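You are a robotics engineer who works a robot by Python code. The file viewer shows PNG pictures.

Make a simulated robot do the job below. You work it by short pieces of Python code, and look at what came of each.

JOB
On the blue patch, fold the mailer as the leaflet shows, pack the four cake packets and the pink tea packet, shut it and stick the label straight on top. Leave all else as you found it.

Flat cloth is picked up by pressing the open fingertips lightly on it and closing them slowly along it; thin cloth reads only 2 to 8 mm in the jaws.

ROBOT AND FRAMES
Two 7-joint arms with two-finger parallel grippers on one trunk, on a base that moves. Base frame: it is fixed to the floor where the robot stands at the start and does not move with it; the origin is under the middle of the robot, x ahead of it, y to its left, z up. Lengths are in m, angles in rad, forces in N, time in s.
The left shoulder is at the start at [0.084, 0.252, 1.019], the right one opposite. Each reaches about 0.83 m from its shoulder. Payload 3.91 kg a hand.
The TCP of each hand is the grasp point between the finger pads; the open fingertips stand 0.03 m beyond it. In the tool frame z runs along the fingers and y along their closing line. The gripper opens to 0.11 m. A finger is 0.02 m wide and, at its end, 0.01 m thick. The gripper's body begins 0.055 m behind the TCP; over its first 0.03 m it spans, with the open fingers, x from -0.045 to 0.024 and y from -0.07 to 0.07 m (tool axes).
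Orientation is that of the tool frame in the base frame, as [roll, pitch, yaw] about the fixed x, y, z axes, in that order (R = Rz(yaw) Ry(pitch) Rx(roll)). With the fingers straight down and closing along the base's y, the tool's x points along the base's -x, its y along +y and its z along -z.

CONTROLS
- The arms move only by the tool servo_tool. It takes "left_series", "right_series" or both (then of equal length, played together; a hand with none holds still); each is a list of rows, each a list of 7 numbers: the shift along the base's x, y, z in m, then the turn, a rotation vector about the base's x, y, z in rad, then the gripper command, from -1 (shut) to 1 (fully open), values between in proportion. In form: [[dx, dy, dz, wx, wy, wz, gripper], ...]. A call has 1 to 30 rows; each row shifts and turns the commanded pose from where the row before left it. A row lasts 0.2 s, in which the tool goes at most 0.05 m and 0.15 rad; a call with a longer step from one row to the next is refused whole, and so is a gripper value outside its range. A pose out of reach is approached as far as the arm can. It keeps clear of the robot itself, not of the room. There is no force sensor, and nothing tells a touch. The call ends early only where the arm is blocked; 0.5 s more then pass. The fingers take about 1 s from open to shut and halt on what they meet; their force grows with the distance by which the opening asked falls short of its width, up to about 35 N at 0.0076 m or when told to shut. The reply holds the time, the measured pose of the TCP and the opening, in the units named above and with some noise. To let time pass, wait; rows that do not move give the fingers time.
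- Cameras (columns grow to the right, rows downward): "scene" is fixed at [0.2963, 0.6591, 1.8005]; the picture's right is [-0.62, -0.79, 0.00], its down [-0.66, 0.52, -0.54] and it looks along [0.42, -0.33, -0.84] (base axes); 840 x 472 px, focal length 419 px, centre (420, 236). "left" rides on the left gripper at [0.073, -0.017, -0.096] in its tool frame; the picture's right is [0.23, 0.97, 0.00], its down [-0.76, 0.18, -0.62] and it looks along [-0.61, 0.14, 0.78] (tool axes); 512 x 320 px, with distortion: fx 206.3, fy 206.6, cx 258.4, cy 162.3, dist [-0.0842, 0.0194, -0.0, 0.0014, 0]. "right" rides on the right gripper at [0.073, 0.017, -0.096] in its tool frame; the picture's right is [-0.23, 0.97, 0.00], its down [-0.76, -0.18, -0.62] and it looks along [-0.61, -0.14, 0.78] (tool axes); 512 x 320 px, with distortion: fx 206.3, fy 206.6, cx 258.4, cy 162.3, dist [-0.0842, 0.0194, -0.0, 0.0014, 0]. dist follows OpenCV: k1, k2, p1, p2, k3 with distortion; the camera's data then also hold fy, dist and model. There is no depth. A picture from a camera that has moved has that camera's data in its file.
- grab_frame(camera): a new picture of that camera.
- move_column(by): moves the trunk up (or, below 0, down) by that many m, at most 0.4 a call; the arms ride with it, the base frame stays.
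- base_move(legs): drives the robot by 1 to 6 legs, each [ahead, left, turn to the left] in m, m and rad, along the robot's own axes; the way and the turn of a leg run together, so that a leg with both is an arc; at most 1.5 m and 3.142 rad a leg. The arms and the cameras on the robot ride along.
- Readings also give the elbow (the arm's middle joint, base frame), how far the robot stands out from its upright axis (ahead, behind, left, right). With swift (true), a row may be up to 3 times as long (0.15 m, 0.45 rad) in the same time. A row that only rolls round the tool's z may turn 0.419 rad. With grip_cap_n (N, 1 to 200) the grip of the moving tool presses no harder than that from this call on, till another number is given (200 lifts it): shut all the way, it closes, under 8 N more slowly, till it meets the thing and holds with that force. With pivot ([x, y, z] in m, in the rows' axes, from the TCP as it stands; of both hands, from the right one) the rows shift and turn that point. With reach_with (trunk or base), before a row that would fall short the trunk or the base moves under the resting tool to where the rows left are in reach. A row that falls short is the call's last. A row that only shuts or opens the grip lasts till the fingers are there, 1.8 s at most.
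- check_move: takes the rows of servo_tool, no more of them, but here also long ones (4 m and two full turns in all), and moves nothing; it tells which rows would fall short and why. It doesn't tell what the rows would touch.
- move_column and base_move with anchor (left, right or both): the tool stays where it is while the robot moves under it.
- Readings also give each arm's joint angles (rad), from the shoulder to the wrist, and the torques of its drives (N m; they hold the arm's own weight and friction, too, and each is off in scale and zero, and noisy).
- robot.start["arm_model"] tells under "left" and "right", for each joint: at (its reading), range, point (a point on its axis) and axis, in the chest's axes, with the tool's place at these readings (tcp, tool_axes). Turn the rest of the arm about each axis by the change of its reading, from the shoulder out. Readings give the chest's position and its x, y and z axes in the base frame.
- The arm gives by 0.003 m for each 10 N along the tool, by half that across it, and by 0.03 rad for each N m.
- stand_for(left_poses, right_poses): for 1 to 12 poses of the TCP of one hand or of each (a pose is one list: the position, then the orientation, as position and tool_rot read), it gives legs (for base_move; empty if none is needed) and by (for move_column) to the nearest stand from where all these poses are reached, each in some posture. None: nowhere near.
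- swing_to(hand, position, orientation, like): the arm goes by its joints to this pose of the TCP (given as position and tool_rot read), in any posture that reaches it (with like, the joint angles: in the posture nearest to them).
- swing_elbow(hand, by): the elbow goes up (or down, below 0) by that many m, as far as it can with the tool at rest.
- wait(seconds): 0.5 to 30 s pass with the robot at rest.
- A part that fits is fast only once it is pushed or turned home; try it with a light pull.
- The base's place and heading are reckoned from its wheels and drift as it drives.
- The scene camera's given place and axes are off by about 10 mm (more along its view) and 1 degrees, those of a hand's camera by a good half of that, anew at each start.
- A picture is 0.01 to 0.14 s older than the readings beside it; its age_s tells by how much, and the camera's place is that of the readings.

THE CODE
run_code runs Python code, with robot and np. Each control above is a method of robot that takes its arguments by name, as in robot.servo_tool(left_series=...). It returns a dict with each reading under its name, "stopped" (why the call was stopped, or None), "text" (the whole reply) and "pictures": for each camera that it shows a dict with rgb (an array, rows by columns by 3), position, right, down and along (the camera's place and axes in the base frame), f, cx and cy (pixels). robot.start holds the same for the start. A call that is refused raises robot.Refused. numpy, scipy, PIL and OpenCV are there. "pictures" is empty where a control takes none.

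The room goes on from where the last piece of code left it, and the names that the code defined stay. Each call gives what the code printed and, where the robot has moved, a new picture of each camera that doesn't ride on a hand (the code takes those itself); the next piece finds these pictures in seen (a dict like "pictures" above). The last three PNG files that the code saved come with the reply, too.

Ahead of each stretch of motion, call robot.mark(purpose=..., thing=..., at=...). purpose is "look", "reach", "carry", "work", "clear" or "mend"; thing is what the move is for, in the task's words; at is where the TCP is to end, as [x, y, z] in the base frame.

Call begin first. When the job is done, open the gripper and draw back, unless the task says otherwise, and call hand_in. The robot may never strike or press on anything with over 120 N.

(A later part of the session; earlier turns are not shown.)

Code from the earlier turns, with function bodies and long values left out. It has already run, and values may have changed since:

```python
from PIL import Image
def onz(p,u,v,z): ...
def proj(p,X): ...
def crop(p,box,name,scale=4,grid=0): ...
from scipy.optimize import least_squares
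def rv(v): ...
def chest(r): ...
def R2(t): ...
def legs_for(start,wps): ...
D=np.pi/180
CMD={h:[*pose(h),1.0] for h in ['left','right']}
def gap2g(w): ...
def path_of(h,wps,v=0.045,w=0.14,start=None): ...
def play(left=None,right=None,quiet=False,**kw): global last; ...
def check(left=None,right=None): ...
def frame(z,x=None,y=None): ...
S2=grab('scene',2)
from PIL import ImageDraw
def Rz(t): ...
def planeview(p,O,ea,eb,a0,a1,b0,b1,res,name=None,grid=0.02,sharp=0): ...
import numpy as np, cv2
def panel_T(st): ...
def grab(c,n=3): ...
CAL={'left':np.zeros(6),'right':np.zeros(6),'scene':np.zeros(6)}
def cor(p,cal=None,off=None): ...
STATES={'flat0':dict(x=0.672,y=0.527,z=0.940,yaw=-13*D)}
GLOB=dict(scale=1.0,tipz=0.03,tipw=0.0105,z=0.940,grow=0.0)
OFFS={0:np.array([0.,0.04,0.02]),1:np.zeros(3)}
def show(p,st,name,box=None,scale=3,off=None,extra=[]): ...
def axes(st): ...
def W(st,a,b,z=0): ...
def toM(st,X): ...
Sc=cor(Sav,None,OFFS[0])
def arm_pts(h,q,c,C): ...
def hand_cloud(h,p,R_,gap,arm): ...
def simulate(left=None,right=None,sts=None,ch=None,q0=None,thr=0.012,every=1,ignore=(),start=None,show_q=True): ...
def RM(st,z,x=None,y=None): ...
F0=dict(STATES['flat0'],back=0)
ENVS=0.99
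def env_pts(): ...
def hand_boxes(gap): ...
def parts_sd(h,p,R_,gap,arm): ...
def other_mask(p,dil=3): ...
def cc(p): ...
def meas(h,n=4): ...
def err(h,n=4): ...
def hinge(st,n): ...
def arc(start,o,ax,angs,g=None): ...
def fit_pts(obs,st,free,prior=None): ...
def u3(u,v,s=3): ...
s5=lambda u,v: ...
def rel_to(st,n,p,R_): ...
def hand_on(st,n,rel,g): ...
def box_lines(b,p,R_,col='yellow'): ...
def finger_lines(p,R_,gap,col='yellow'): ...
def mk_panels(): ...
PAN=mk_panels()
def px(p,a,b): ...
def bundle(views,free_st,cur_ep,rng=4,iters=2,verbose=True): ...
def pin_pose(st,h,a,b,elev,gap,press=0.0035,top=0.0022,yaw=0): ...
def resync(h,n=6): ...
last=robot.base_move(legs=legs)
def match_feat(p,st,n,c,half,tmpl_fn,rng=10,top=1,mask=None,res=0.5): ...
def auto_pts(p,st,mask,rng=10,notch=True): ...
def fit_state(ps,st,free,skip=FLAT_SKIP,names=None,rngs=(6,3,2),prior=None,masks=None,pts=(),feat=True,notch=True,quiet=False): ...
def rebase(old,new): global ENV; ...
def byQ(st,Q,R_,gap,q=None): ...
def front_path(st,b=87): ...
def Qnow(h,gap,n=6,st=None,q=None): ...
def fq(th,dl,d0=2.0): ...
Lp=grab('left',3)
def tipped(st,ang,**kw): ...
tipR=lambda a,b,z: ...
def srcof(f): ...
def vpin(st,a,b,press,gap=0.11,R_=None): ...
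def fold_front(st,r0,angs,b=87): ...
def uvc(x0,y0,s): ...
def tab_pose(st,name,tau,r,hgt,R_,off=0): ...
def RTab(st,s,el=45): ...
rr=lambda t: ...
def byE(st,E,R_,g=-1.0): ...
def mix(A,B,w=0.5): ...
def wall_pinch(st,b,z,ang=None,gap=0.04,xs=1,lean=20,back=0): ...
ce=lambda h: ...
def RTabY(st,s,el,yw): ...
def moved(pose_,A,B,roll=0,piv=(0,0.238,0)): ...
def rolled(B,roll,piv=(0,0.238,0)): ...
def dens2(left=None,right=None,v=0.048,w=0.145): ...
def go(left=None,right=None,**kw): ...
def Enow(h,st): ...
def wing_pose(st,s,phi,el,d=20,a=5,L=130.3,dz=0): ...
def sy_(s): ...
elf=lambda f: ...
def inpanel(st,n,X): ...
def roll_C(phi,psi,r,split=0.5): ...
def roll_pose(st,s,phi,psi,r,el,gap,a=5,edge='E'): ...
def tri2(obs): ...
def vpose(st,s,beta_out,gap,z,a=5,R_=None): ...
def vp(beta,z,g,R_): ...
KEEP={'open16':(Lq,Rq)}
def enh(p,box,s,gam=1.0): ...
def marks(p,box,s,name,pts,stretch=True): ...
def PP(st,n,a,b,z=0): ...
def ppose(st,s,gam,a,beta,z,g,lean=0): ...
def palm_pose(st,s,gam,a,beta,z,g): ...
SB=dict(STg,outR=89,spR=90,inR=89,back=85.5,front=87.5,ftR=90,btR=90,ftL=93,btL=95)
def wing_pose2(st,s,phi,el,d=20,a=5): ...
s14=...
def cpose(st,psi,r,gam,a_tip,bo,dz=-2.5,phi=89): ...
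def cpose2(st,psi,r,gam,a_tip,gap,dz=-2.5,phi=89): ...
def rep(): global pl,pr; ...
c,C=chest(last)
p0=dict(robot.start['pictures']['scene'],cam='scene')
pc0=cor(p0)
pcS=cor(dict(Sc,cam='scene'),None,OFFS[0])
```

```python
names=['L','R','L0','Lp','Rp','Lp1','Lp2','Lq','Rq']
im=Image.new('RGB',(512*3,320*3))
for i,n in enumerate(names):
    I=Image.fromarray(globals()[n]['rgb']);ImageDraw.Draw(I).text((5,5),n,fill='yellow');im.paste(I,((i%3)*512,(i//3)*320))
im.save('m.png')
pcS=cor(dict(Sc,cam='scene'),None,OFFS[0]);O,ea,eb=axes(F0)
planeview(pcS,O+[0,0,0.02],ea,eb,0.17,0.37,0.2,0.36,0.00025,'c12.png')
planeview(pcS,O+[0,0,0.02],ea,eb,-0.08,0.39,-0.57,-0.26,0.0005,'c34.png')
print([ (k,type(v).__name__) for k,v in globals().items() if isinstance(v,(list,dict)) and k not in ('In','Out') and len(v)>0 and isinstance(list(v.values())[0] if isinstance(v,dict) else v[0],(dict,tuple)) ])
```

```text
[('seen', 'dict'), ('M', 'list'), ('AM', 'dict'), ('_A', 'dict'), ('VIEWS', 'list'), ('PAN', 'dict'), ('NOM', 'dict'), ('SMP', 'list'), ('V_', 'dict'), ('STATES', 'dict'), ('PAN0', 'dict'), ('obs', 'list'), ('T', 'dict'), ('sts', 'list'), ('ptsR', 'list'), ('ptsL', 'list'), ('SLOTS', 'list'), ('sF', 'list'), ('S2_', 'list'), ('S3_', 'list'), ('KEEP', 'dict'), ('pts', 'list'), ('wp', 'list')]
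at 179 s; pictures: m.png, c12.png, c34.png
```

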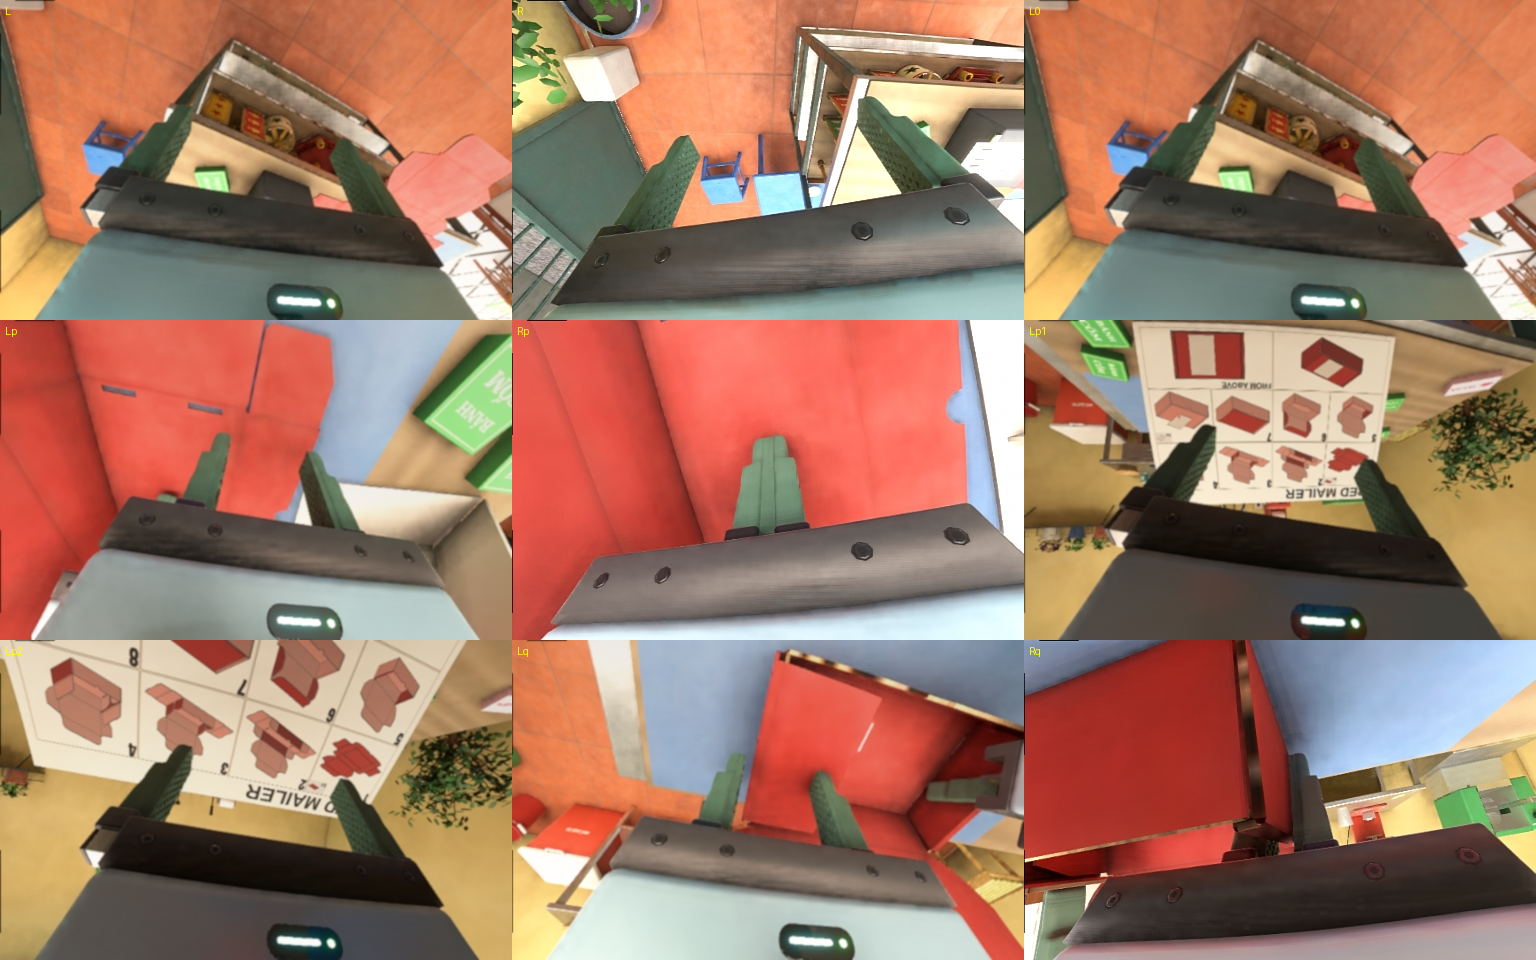

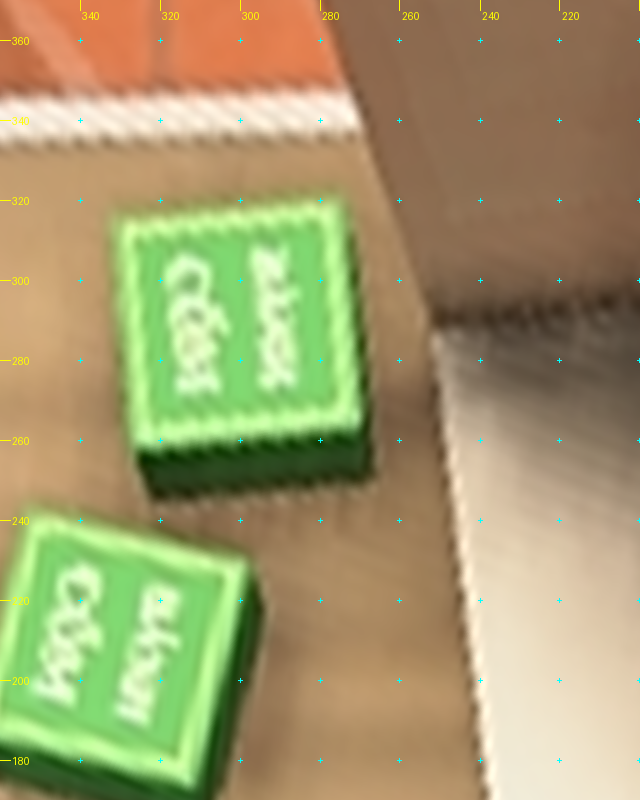

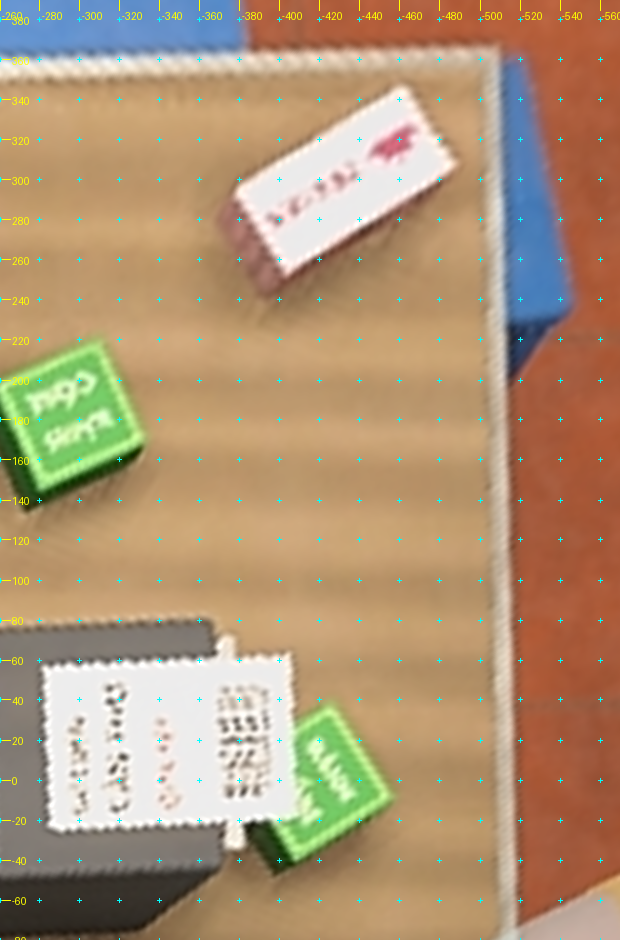

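```python
pcS=cor(dict(S2,cam='scene'),None,OFFS[0]);O,ea,eb=axes(F0)
planeview(pcS,O+[0,0,0.02],ea,eb,0.17,0.37,0.2,0.36,0.00025,'c12.png')
ps=grab('scene',6)
planeview(cor(ps,None,OFFS[0]),O+[0,0,0.02],ea,eb,-0.08,0.39,-0.59,-0.28,0.0005,'c34.png')
crop(Lp,(392,0,512,180),'lp.png',6,grid=10)
print(GLOB,CAL,ENVS,Lp.keys(),Lp['position'])
```

```text
{'scale': np.float64(0.9830655879660755), 'tipz': np.float64(0.028728917069078114), 'tipw': np.float64(0.00948774243818115), 'z': 0.9442, 'grow': np.float64(0.0005300090178455919)} {'left': array([-0.0049,  0.0027, -0.0074,  0.0053, -0.0034, -0.0022]), 'right': array([-0.0012,  0.0015,  0.0104, -0.0014,  0.0044,  0.001 ]), 'scene': array([-0.0154, -0.0057,  0.0165,  0.0025,  0.0124, -0.0023])} 0.99 dict_keys(['position', 'right', 'down', 'along', 'f', 'cx', 'cy', 'fy', 'dist', 'model', 'age_s', 'rgb', 'cam', 'gap']) [0.8287 0.8059 1.0985]
at 179 s; pictures: c12.png, c34.png, lp.png
```

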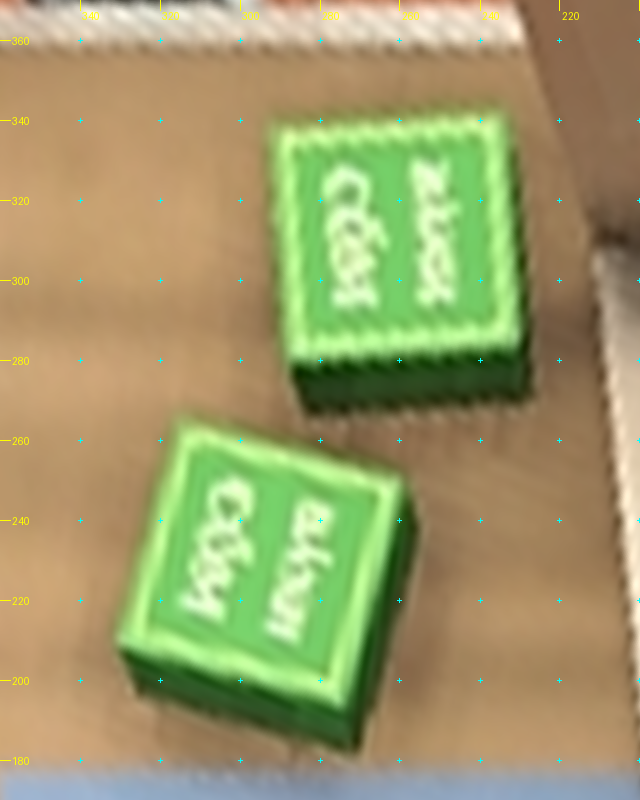

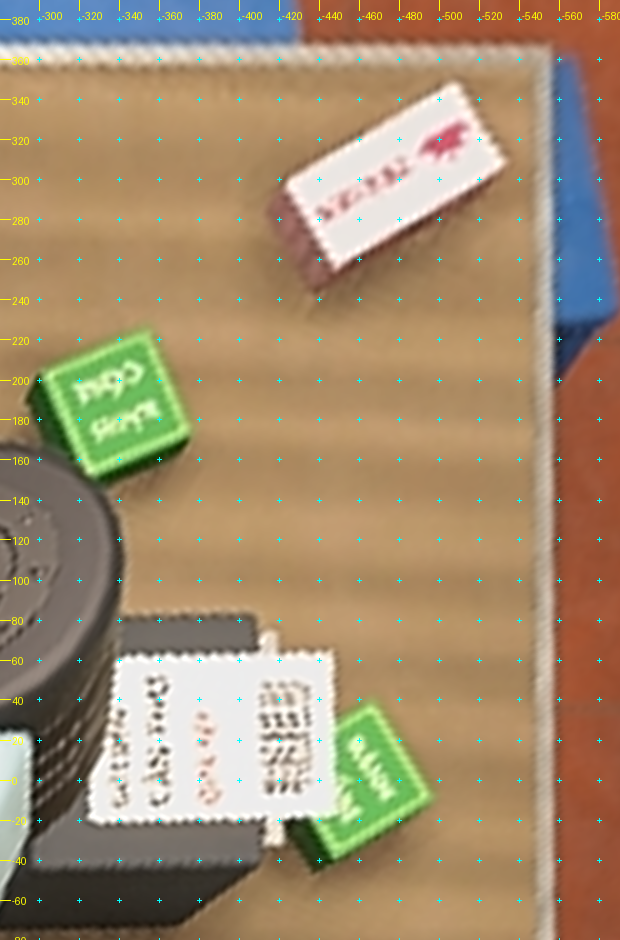

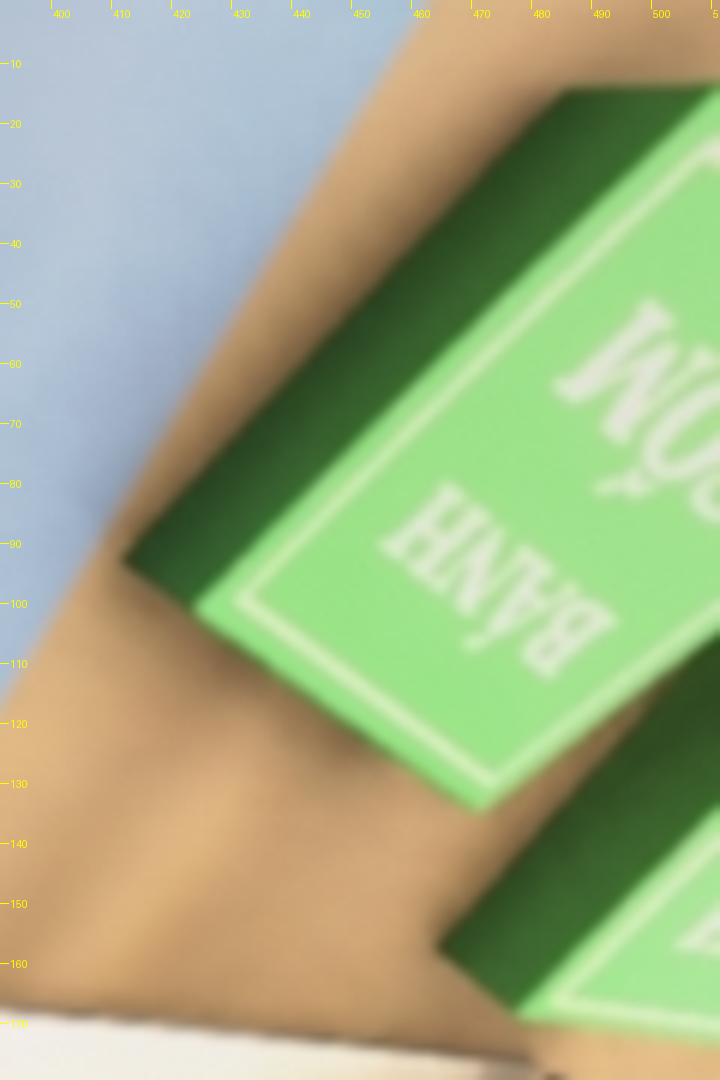

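```python
def cub(x,i,j,k):  # x: cx,cy,yaw,L,Wd,H,z0
    return np.array([x[0],x[1],x[6]])+Rz(x[2])@np.array([i*x[3]/2,j*x[4]/2,k*x[5]])
def fit_cub(obs,x0,sg):
    x0=np.array(x0,float);sg=np.array(sg,float)
    f=lambda x:np.r_[np.concatenate([proj(p,cub(x,*c))[0]-np.array(uv) for p,c,uv in obs])/0.6,(x-x0)/sg]
    s=least_squares(f,x0,x_scale=sg);sd=np.sqrt(np.diag(np.linalg.pinv(s.jac.T@s.jac)))
    x=s.x;print('res',np.round(s.fun[:2*len(obs)]*0.6,1),'\n F0',np.round(toM(F0,[x[0],x[1],x[6]])*1000,1),'yaw %.1f'%((x[2]-F0['yaw'])/D),'size',np.round(x[3:6]*1000,1),'sd',np.round(sd*1000,1))
    return x
pL=cc(Lp);c0=W(F0,0.229,0.295)
x2=fit_cub([(pL,(-1,-1,1),(423.2,100.3)),(pL,(1,-1,1),(471,134.3)),(pL,(-1,1,1),(511,13.3)),(pL,(-1,-1,0),(411,92.5)),(pL,(-1,1,0),(485.3,13.7))],[c0[0],c0[1],F0['yaw']-14*D,.058,.058,.02,.9442],[.05,.05,.3,.02,.02,.02,.0005])
for n,P in PAN.items():
    if n in('lid','tuck','earL','earR','back','front'): print(n,{k:(np.round(np.array(v,float)*1000,1).tolist() if k not in('par',) and not isinstance(v,str) else v) for k,v in P.items() if k in('par','poly','h')})
print(PAN['lid'].keys())
```

```text
res [ 0.  -0.1 -0.1  0.1  0.  -0.2  0.2  0.1 -0.1  0.1] 
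 F0 [230.  296.9   0. ] yaw -14.7 size [59.  58.7 16.2] sd [0.7 0.3 6.2 0.9 0.4 0.4 0.5]
front {'par': 'base', 'h': [[65.6, 0.0, 0.0], [0.0, -1000.0, 0.0]], 'poly': [[65.6, 105.4, 0.0], [128.1, 105.4, 0.0], [128.1, 10.8, 0.0], [120.5, 7.7, 0.0], [117.5, 0.0, 0.0], [120.5, -7.7, 0.0], [128.1, -10.8, 0.0], [128.1, -105.4, 0.0], [65.6, -105.4, 0.0]]}
back {'par': 'base', 'h': [[-65.6, 0.0, 0.0], [0.0, 1000.0, 0.0]], 'poly': [[-65.6, 105.4, 0.0], [-128.8, 105.4, 0.0], [-128.8, -105.4, 0.0], [-65.6, -105.4, 0.0]]}
lid {'par': 'back', 'h': [[-128.8, 0.0, 0.0], [0.0, 1000.0, 0.0]], 'poly': [[-128.8, 97.1, 0.0], [-258.5, 97.1, 0.0], [-258.5, -97.1, 0.0], [-128.8, -97.1, 0.0]]}
tuck {'par': 'lid', 'h': [[-258.5, 0.0, 0.0], [0.0, 1000.0, 0.0]], 'poly': [[-258.5, 92.9, 0.0], [-297.9, 92.9, 0.0], [-311.1, 87.5, 0.0], [-316.5, 74.7, 0.0], [-316.5, -74.7, 0.0], [-311.1, -87.5, 0.0], [-297.9, -92.9, 0.0], [-258.5, -92.9, 0.0]]}
earL {'par': 'lid', 'h': [[0.0, 97.1, 0.0], [1000.0, 0.0, 0.0]], 'poly': [[-130.7, 97.1, 0.0], [-140.1, 116.0, 0.0], [-152.4, 130.7, 0.0], [-168.1, 142.5, 0.0], [-187.8, 151.4, 0.0], [-234.0, 151.4, 0.0], [-252.6, 97.1, 0.0]]}
earR {'par': 'lid', 'h': [[0.0, -97.1, 0.0], [-1000.0, 0.0, 0.0]], 'poly': [[-130.7, -97.1, 0.0], [-140.1, -116.0, 0.0], [-152.4, -130.7, 0.0], [-168.1, -142.5, 0.0], [-187.8, -151.4, 0.0], [-234.0, -151.4, 0.0], [-252.6, -97.1, 0.0]]}
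dict_keys(['par', 'h', 'poly', 'free'])
at 179 s; pictures: none, as the robot has not moved
```

```python
def vd(st,a,b,z,xang,gap=None,tilt=0,side=0):
    R_=Rz(st['yaw']+xang*D)@rv([side*D,0,0])@rv([0,-tilt*D,0])@frame([0,0,-1],[1,0,0])
    return [W(st,a/1000,b/1000,z/1000),R_,None if gap is None else (-1.0 if gap==0 else gap2g(gap/1000))]
def tipof(h,st,n=6):
    p_,R_=meas(h,n);return np.round(toM(st,p_+R_@np.array([0,0,.03]))*1000,1)
BOX=dict(s14,outL=89,spL=90,inL=90,front=88)
print(tipof('left',s14),tipof('right',SB),toM(SB,CMD['right'][0]+CMD['right'][1]@np.array([0,0,.03]))*1000)
g3=gap2g(0.032)
Lw=[ppose(s14,1,37,-18,104,17,g3),ppose(s14,1,33,-16,104,52,g3),ppose(s14,1,26,-10,106,88,g3),ppose(s14,1,19,-2,130,115,g3)]
obsL=vd(F0,30,400,185,0,32,tilt=-8,side=-22)
Lw+=path_of('left',[obsL],start=Lw[-1])
tr=toM(SB,CMD['right'][0]+CMD['right'][1]@np.array([0,0,.03]))*1000
Rw=[[CMD['right'][0],CMD['right'][1],g3],ppose(SB,-1,33,tr[0]+2,-tr[1],52,g3),ppose(SB,-1,26,tr[0]+8,-tr[1],88,g3),ppose(SB,-1,19,tr[0]+14,130,115,g3)]
preR=vd(F0,20,-125,150,-40,75)
Rw+=path_of('right',[preR],start=Rw[-1])
print(obsL[1])
l,r_=dens2(Lw,Rw)
simulate(l,r_,BOX,thr=0.03)
print(len(l),check(l,r_))
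```

```text
[-17.6 103.5  16.5] [ -17.9 -104.7   17.8] [ -20.2131 -104.8021   14.9107]
[[ 0.9482 -0.2243 -0.2248]
 [-0.2902 -0.8996 -0.3263]
 [-0.129   0.3746 -0.9182]]
   ('left', 'body', 'front') 16.5 mm @0
   ('left', 'body', 'ftL') 9.6 mm @0
   ('left', 'body', 'inL') 6.0 mm @0
   ('left', 'body', 'outL') 6.0 mm @0
   ('left', 'body', 'spL') 6.0 mm @0
   ('left', 'cam', 'front') 26.3 mm @0
   ('left', 'cam', 'ftL') 28.0 mm @0
   ('left', 'cam', 'inL') 28.2 mm @0
   ('left', 'cam', 'outL') 26.1 mm @0
   ('left', 'cam', 'spL') 28.2 mm @0
   ('left', 'fingers', 'base') 10.1 mm @0
   ('left', 'fingers', 'btL') 12.0 mm @0
   ('left', 'fingers', 'front') 28.5 mm @0
   ('left', 'fingers', 'ftL') 14.2 mm @0
   ('left', 'fingers', 'inL') 13.5 mm @0
   ('left', 'fingers', 'outL') 11.2 mm @1
   ('left', 'fingers', 'spL') 11.2 mm @1
   ('left', 'fingers', 'table') 11.0 mm @0
   ('right', 'body', 'front') 16.1 mm @0
   ('right', 'body', 'ftR') 7.8 mm @0
   ('right', 'body', 'inR') 4.2 mm @0
   ('right', 'body', 'outR') 4.3 mm @0
   ('right', 'body', 'spR') 4.2 mm @0
   ('right', 'cam', 'front') 23.4 mm @0
   ('right', 'cam', 'ftR') 25.2 mm @0
   ('right', 'cam', 'inR') 25.4 mm @0
   ('right', 'cam', 'outR') 23.4 mm @0
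   ('right', 'cam', 'spR') 25.4 mm @0
   ('right', 'fingers', 'base') 7.3 mm @0
   ('right', 'fingers', 'btR') 12.7 mm @0
   ('right', 'fingers', 'front') 28.9 mm @0
   ('right', 'fingers', 'ftR') 12.3 mm @0
   ('right', 'fingers', 'inR') 13.3 mm @0
   ('right', 'fingers', 'outR') 8.7 mm @0
   ('right', 'fingers', 'spR') 8.7 mm @0
   ('right', 'fingers', 'table') 8.2 mm @0
left q end [ 1.85  0.72 -1.35  1.67 -1.2   1.56  0.95] margin [1.07 0.44 0.97 0.85 1.63 0.18 1.8 ] elbow [-0.144  0.695  0.291]
right q end [ 2.4   1.08 -2.12  1.8  -1.33  1.47  1.35] margin [0.57 0.91 0.45 0.72 1.53 0.34 1.65] elbow [-0.241 -0.288  0.363]
10 every row is in reach
at 179 s; pictures: scene
```

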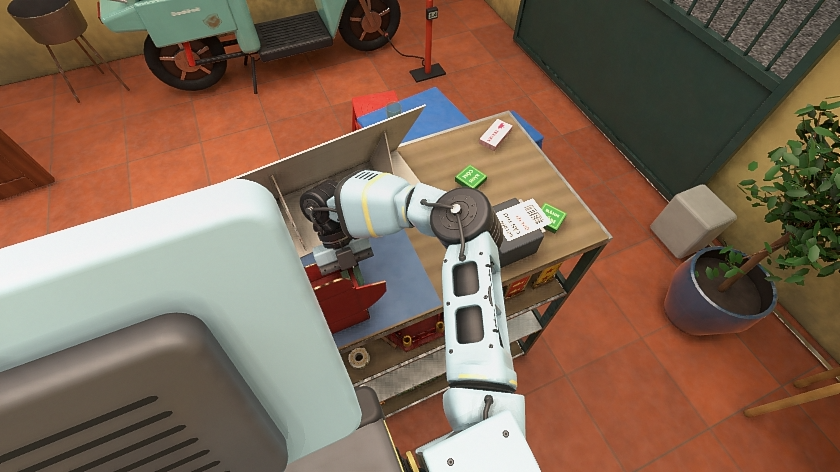

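```python
robot.mark(purpose='clear',thing='mailer',at=[float(v) for v in preR[0]])
play(l,r_)
pl=grab('left');pr=grab('right');ps=grab('scene')
show(pl,BOX,'l.png',scale=2.5)
crop(pl,(0,0,512,320),'l0.png',2.5)
crop(pr,(0,0,512,320),'r0.png',2.5)
```

```text
t=182.5 stopped=None
 left p=[0.802  0.9127 1.1289] err(mm)=[-3.2 -0.9 -0.3] rot_err=[0.001 0.001 0.002] gap=0.0319 q=[ 1.85  0.72 -1.35  1.68 -1.2   1.56  0.96] tq=[12.7 -0.4 10.3 -0.2  0.5 -0.2  0. ]
 right p=[0.6716 0.4039 1.0965] err(mm)=[ 3.1 -2.7  2.3] rot_err=[-0.001  0.005  0.001] gap=0.0747 q=[ 2.38  1.07 -2.09  1.78 -1.34  1.49  1.34] tq=[14.3 -7.8  7.2 -3.2 -0.  -0.2 -0.2]
 left joints allow a turn about the tool's z of: [4.014, -2.094] | right joints allow a turn about the tool's z of: [1.745, -4.363]
at 182 s; pictures: scene, l.png, l0.png, r0.png
```

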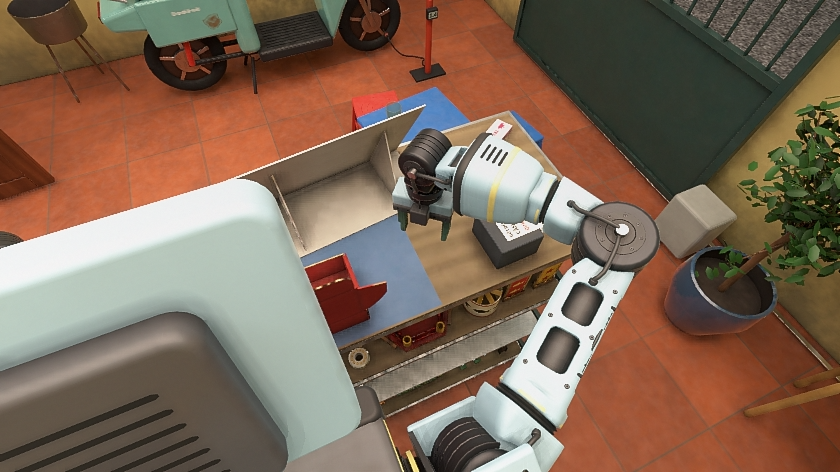

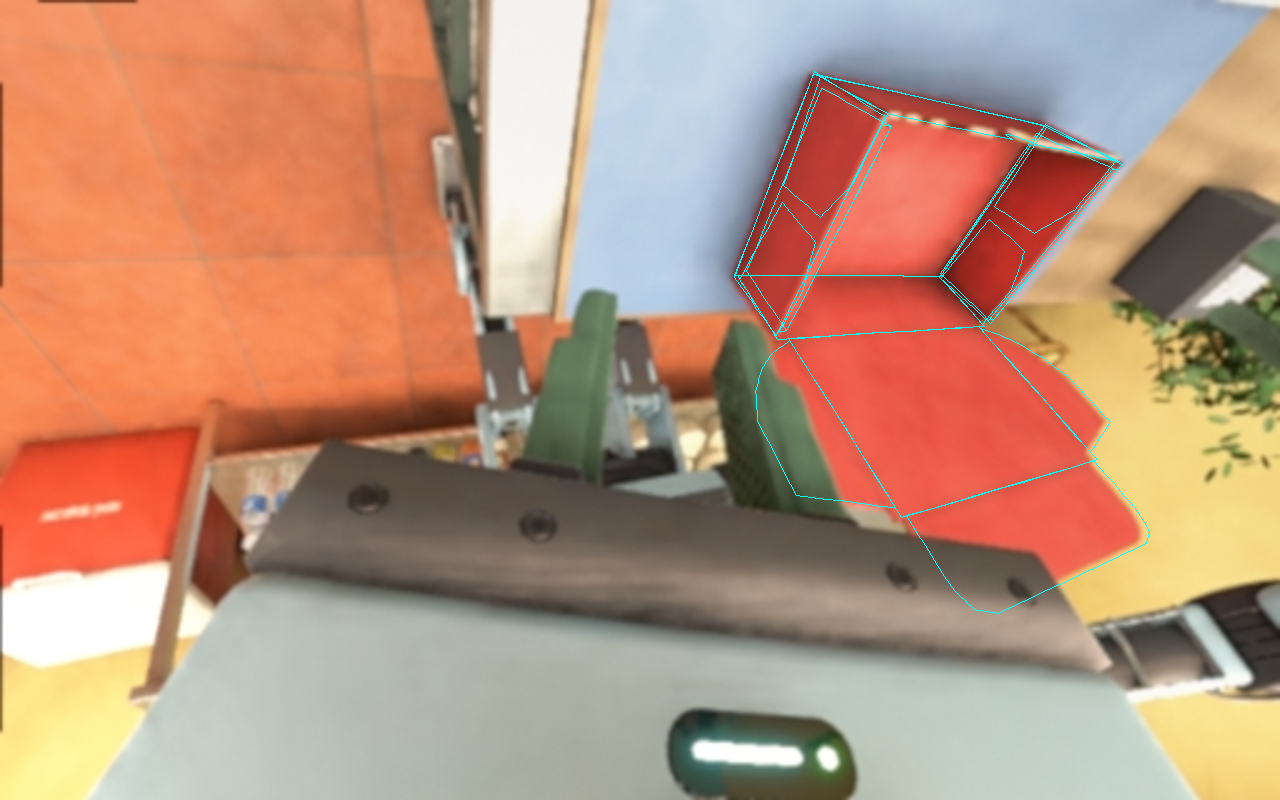

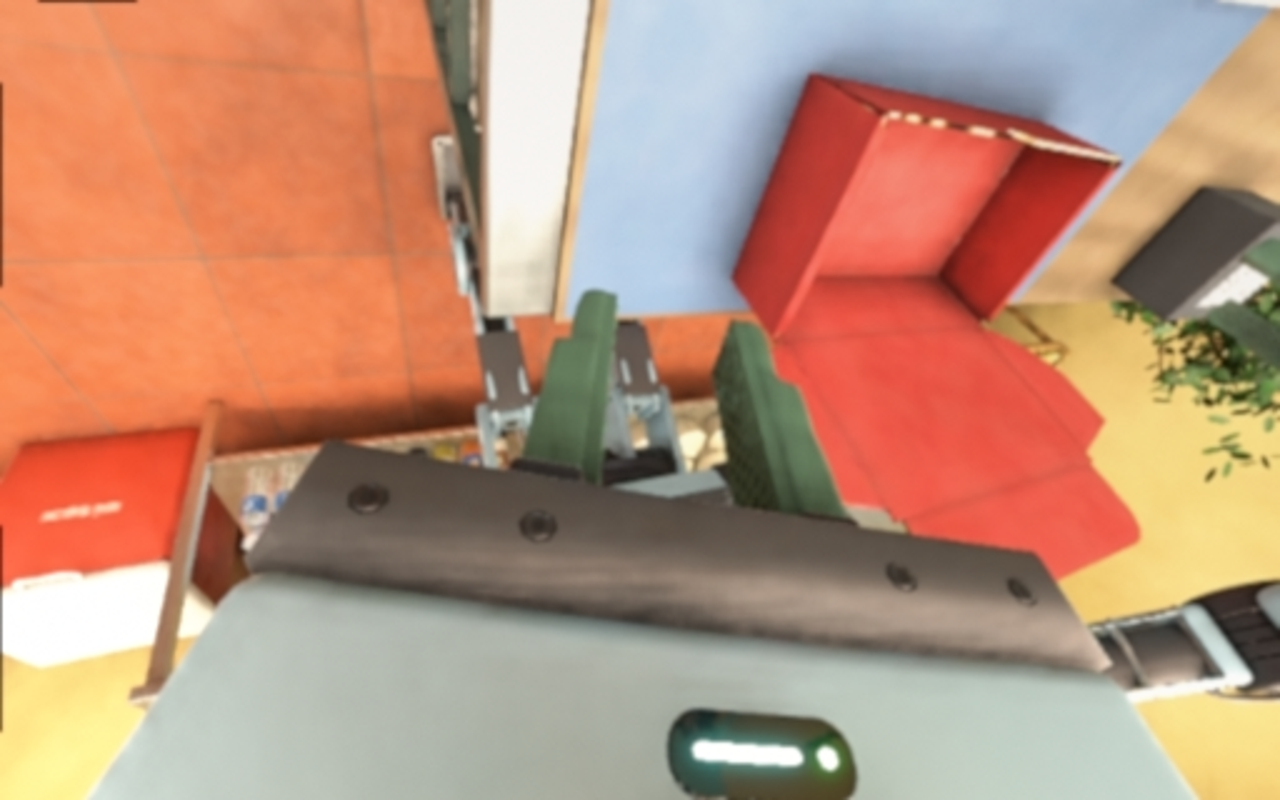

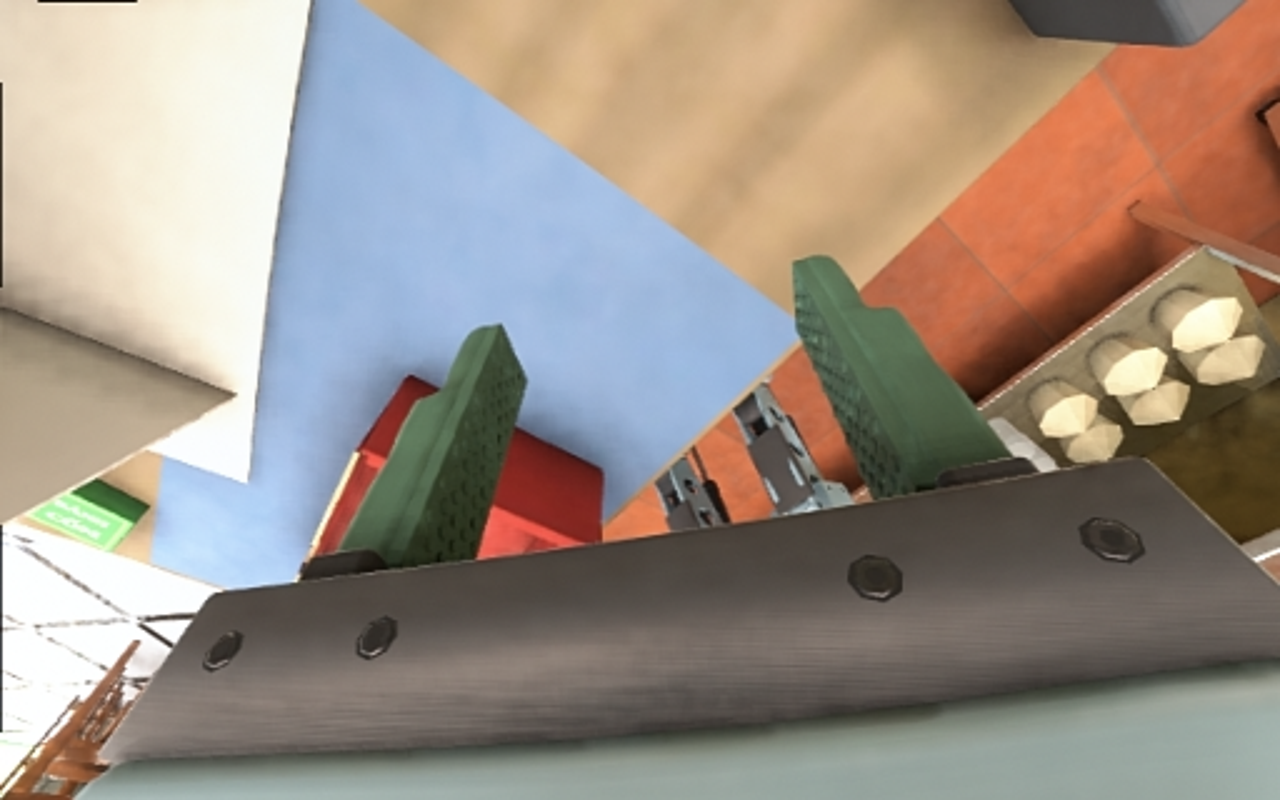

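```python
REF_L=grab('left',6);KEEP['trayL']=REF_L;KEEP['trayR']=grab('right',6);KEEP['scene1']=grab('scene',6)
x,y,th=last['robot x, y, heading']
tgt=W(F0,-0.325,-0.065)
legs,_=legs_for([x,y,th],[[tgt[0],tgt[1],F0['yaw']]]);print(legs)
robot.mark(purpose='reach',thing='pink tea packet',at=[float(v) for v in W(F0,0.135,-0.435,0.15)])
last=robot.base_move(legs=legs,anchor='left')
print(last['text'])
resync('left');resync('right')
pl=grab('left',6);pr=grab('right',6)
show(pl,BOX,'l.png',scale=2.5)
crop(pr,(0,0,512,320),'r0.png',2.5)
```

```text
[[0.11174700289643973, -0.31044624528849696, -0.011370554728623361]]
clock: 191.5
left_position: [0.8006, 0.9068, 1.1297]
left_tool_rot: [2.755, 0.131, -0.297]
left_finger_gap: 0.0319
left_joint angles: [1.812, 1.281, -1.29, 1.847, -1.108, 1.71, 0.621]
left_joint torques: [7.57, 0.82, 10.26, -0.01, 0.52, -0.16, -0.04]
left_elbow: [0.6162, 1.1666, 1.2266]
right_position: [0.6854, 0.1806, 1.0959]
right_tool_rot: [3.135, 0.001, -0.951]
right_finger_gap: 0.0747
right_joint angles: [2.384, 1.075, -2.091, 1.778, -1.335, 1.492, 1.337]
right_joint torques: [14.22, -7.05, 7.06, -2.77, -0.03, -0.16, -0.14]
right_elbow: [0.393, 0.091, 1.3037]
trunk travel left (down, up): [-0.478, 0.036]
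robot x, y, heading: [0.326, 0.6575, -0.243]
stands out: [0.527, 0.28, 0.632, 0.608]
chest position: [0.3427, 0.6526, 1.2291]
chest axes: [[0.9347, -0.2317, -0.2697], [0.2405, 0.9706, -0.0002], [0.2619, -0.0647, 0.9629]]
stopped in leg 1: the robot was blocked; the commanded pose is now the measured one
at 192 s; pictures: scene, l.png, r0.png
```

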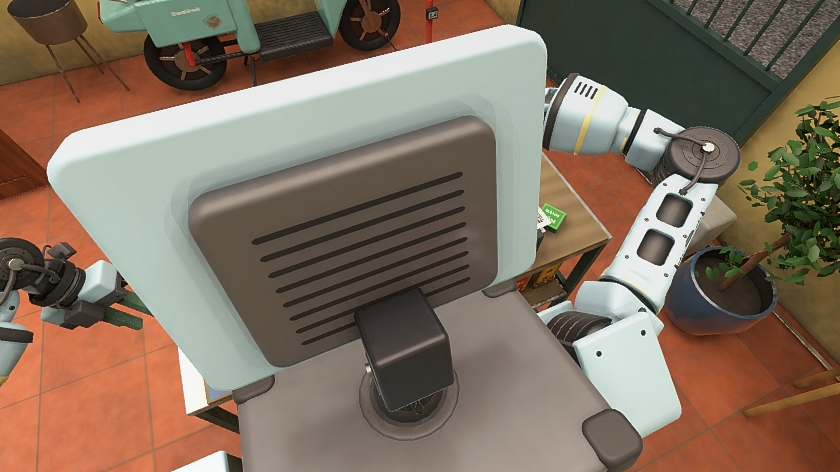

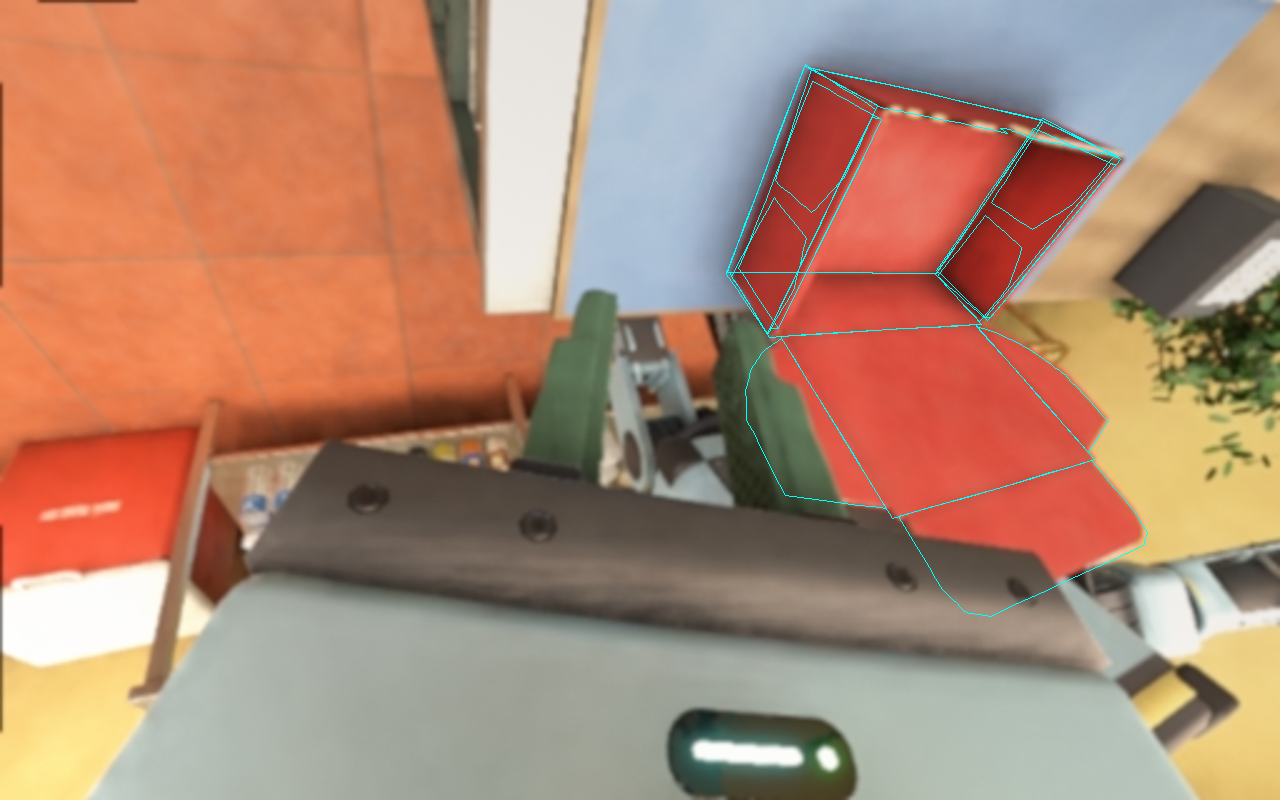

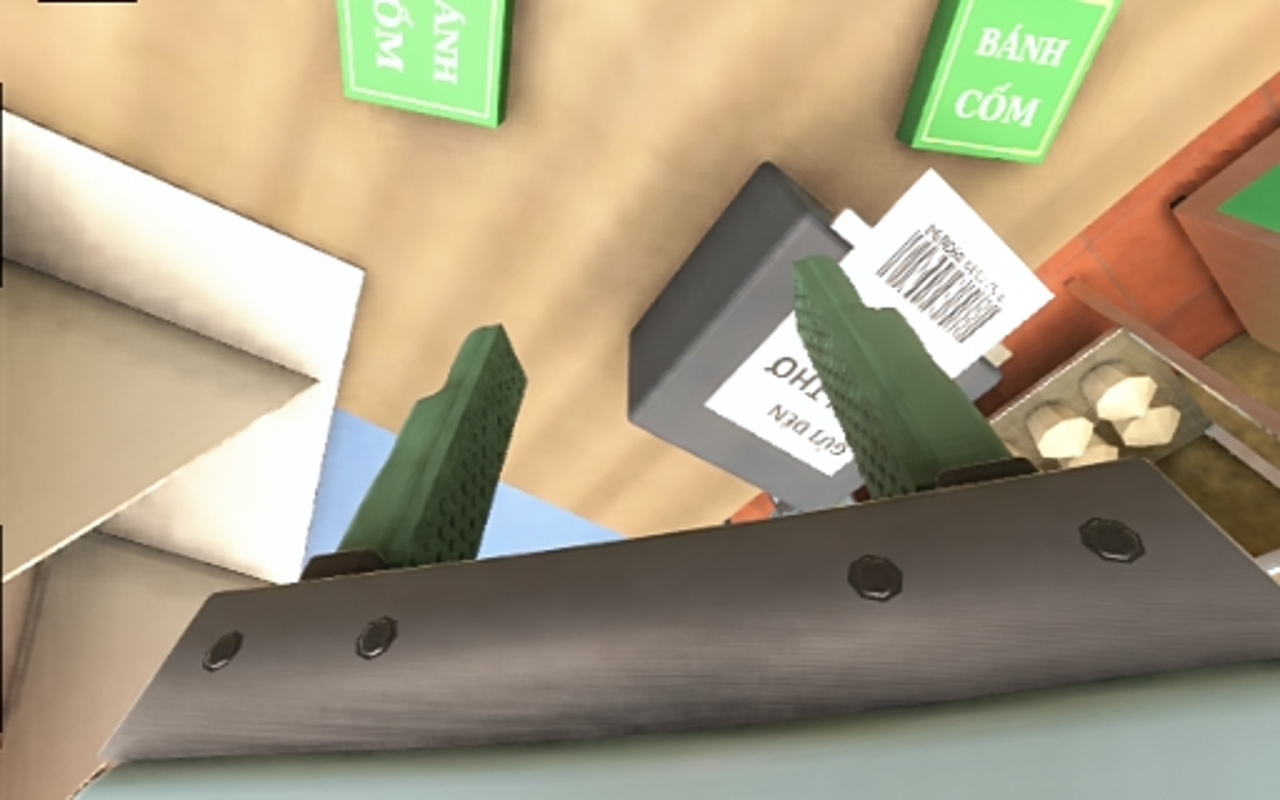

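```python
print('base in F0',np.round(toM(F0,[*last['robot x, y, heading'][:2],0.9442])*1000),(last['robot x, y, heading'][2]-F0['yaw'])/D)
def track(pa,pb,uvs,win=15):
    A=cv2.cvtColor(pa['rgb'],cv2.COLOR_RGB2GRAY);B=cv2.cvtColor(pb['rgb'],cv2.COLOR_RGB2GRAY)
    A=pa['rgb'][...,1].copy();B=np.clip(pb['rgb'][...,1]*(A.mean()/pb['rgb'][...,1].mean()),0,255).astype(np.uint8)
    o,stt,e=cv2.calcOpticalFlowPyrLK(A,B,np.array(uvs,np.float32).reshape(-1,1,2),None,winSize=(win,win),maxLevel=2)
    return o.reshape(-1,2)
u25=lambda X,Y:(X/2.5-0.5,Y/2.5-0.5)
uv0=[u25(*x) for x in [(810,74),(733,276),(1121,162),(556,316),(486,314),(1114,280),(1208,188),(1138,535),(1103,420)]]
zs=[0,0,0.064,0,0,0,0,0.24,0.17]
X0=[onz(cc(REF_L),*uv,0.9442+z) for uv,z in zip(uv0,zs)]
T_=panel_T(dict(BOX,z=BOX['zz']))
X0[7]=T_['tuck'][0]@np.array([-0.3111,-0.0875,0])+T_['tuck'][1];X0[8]=T_['earR'][0]@np.array([-0.234,-0.1514,0])+T_['earR'][1]
uv1=track(REF_L,pl,uv0);print(np.round(uv1-np.array(uv0),2))
def f(x):
    c=np.array([BOX['x'],BOX['y'],0]);X=(np.array(X0)-c)@Rz(x[2]).T+c+[x[0],x[1],0]
    return ((proj(cc(pl),X)-proj(cc(REF_L),np.array(X0)))-(uv1-np.array(uv0))).ravel()
s=least_squares(f,[0,0,0],loss='soft_l1',f_scale=0.3);print(s.x,np.round(s.fun,2))
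crop(pr,(120,0,220,70),'c3.png',10,grid=10);crop(pr,(330,0,460,170),'c4.png',6,grid=10)
```

```text
base in F0 [-373.   36.    0.] 0.07852700154183027
[[ 0.14 -2.  ]
 [-0.02 -0.76]
 [ 0.85 -1.55]
 [ 0.32 -1.04]
 [-1.05  0.01]
 [ 0.7  -0.61]
 [ 1.3  -1.58]
 [-0.43 33.33]
 [ 0.73 -0.84]]
[-0.0021 -0.0061 -0.0003] [ -0.25   0.33  -0.2   -0.19   0.19   0.28  -0.96   0.11   0.24  -0.96   0.2   -0.11   0.1    0.58   1.04 -33.51  -0.07   0.39]
at 192 s; pictures: c3.png, c4.png
```

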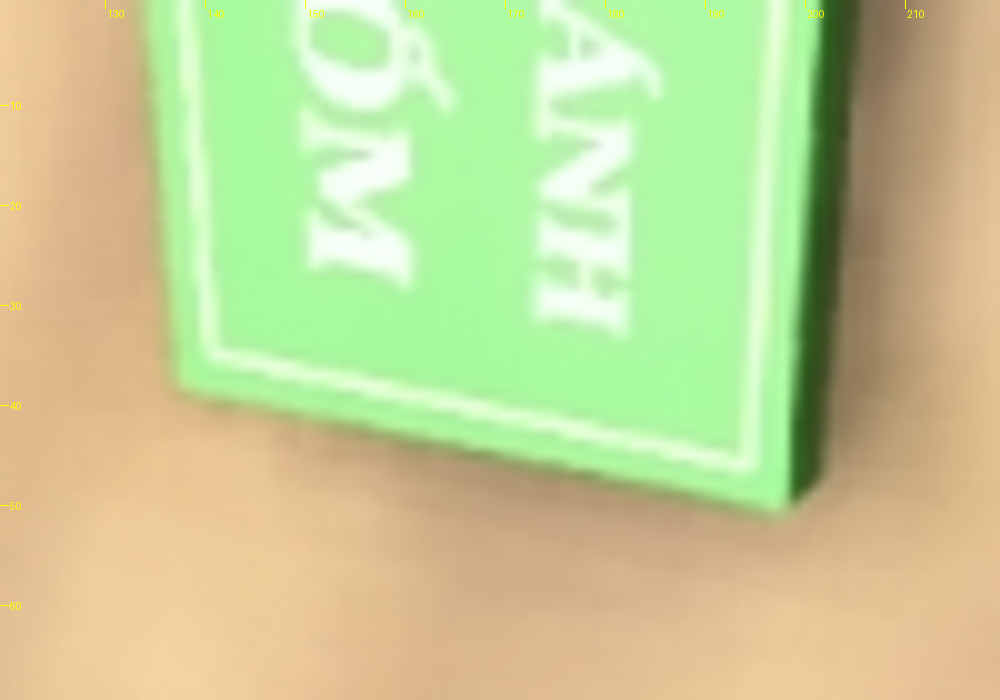

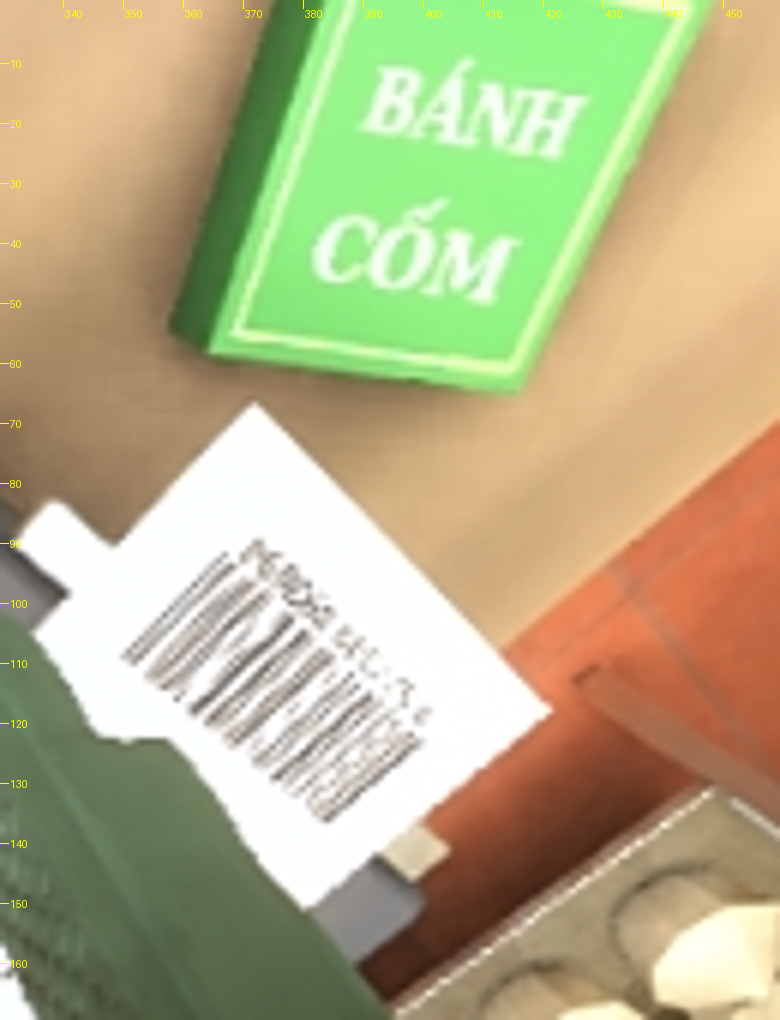

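```python
def shift_all(dx,dy,dyaw):
    old=dict(BOX);new=dict(BOX,x=BOX['x']+dx,y=BOX['y']+dy,yaw=BOX['yaw']+dyaw)
    rebase(old,new)
    for s_ in (s14,SB,BOX):
        if any(s_ is v for v in STATES.values()): continue
        xy=R2(dyaw)@(np.array([s_['x'],s_['y']])-[old['x'],old['y']])+[new['x'],new['y']];s_['x'],s_['y']=map(float,xy);s_['yaw']+=dyaw
print([k for k,v in STATES.items() if v is s14 or v is SB])
shift_all(*s.x);print(OFFS,BOX['x'],BOX['y'],s14['x'],SB['x'])
pR=cc(pr);KEEP['lab1']=pr
g=lambda X,Y,x0,y0,s:(X/s+x0-0.5,Y/s+y0-0.5)
c0=W(F0,0.187,-0.337)
x3=fit_cub([(pR,(-1,1,1),g(176,388,120,0,10)),(pR,(-1,-1,1),g(790,515,120,0,10)),(pR,(-1,-1,0),g(824,476,120,0,10))],[c0[0],c0[1],F0['yaw']-68*D,.059,.059,.0162,.9442],[.05,.05,.3,.002,.001,.002,.002])
c0=W(F0,0.0,-0.463)
x4=fit_cub([(pR,(-1,1,1),g(208,353,330,0,6)),(pR,(-1,-1,1),g(522,394,330,0,6)),(pR,(-1,1,0),g(168,328,330,0,6))],[c0[0],c0[1],F0['yaw']-60*D,.059,.059,.0162,.9442],[.05,.05,.3,.002,.001,.002,.002])
pcS=cor(dict(S2,cam='scene'),None,OFFS[0])
crop(S2,(465,190,575,275),'s0.png',10,grid=10)
crop(pr,(240,50,440,210),'r0.png',6,grid=10)
```

```text
[]
{0: array([-0.0107,  0.0413,  0.007 ]), 1: array([ 0.0007, -0.0048, -0.013 ]), 2: array([-0.0022, -0.006 , -0.0003]), 3: array([0., 0., 0.])} 0.7142424939375285 0.6632584395521735 0.7142424939375285 0.714466202012741
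res [ 0.1 -0.  -0.2 -0.4  0.1  0.4] 
 F0 [ 196.5 -337.8    0.4] yaw -66.2 size [59.  59.3 17.1] sd [ 0.8  1.2 11.6  2.   0.7  1.5  1.9]
res [ 0.  -0.3 -0.  -0.   0.   0.3] 
 F0 [  10.6 -457.3    0.2] yaw -58.3 size [59.  59.1 17.2] sd [ 1.3  1.  11.7  2.   0.8  1.2  1.9]
at 192 s; pictures: s0.png, r0.png
```

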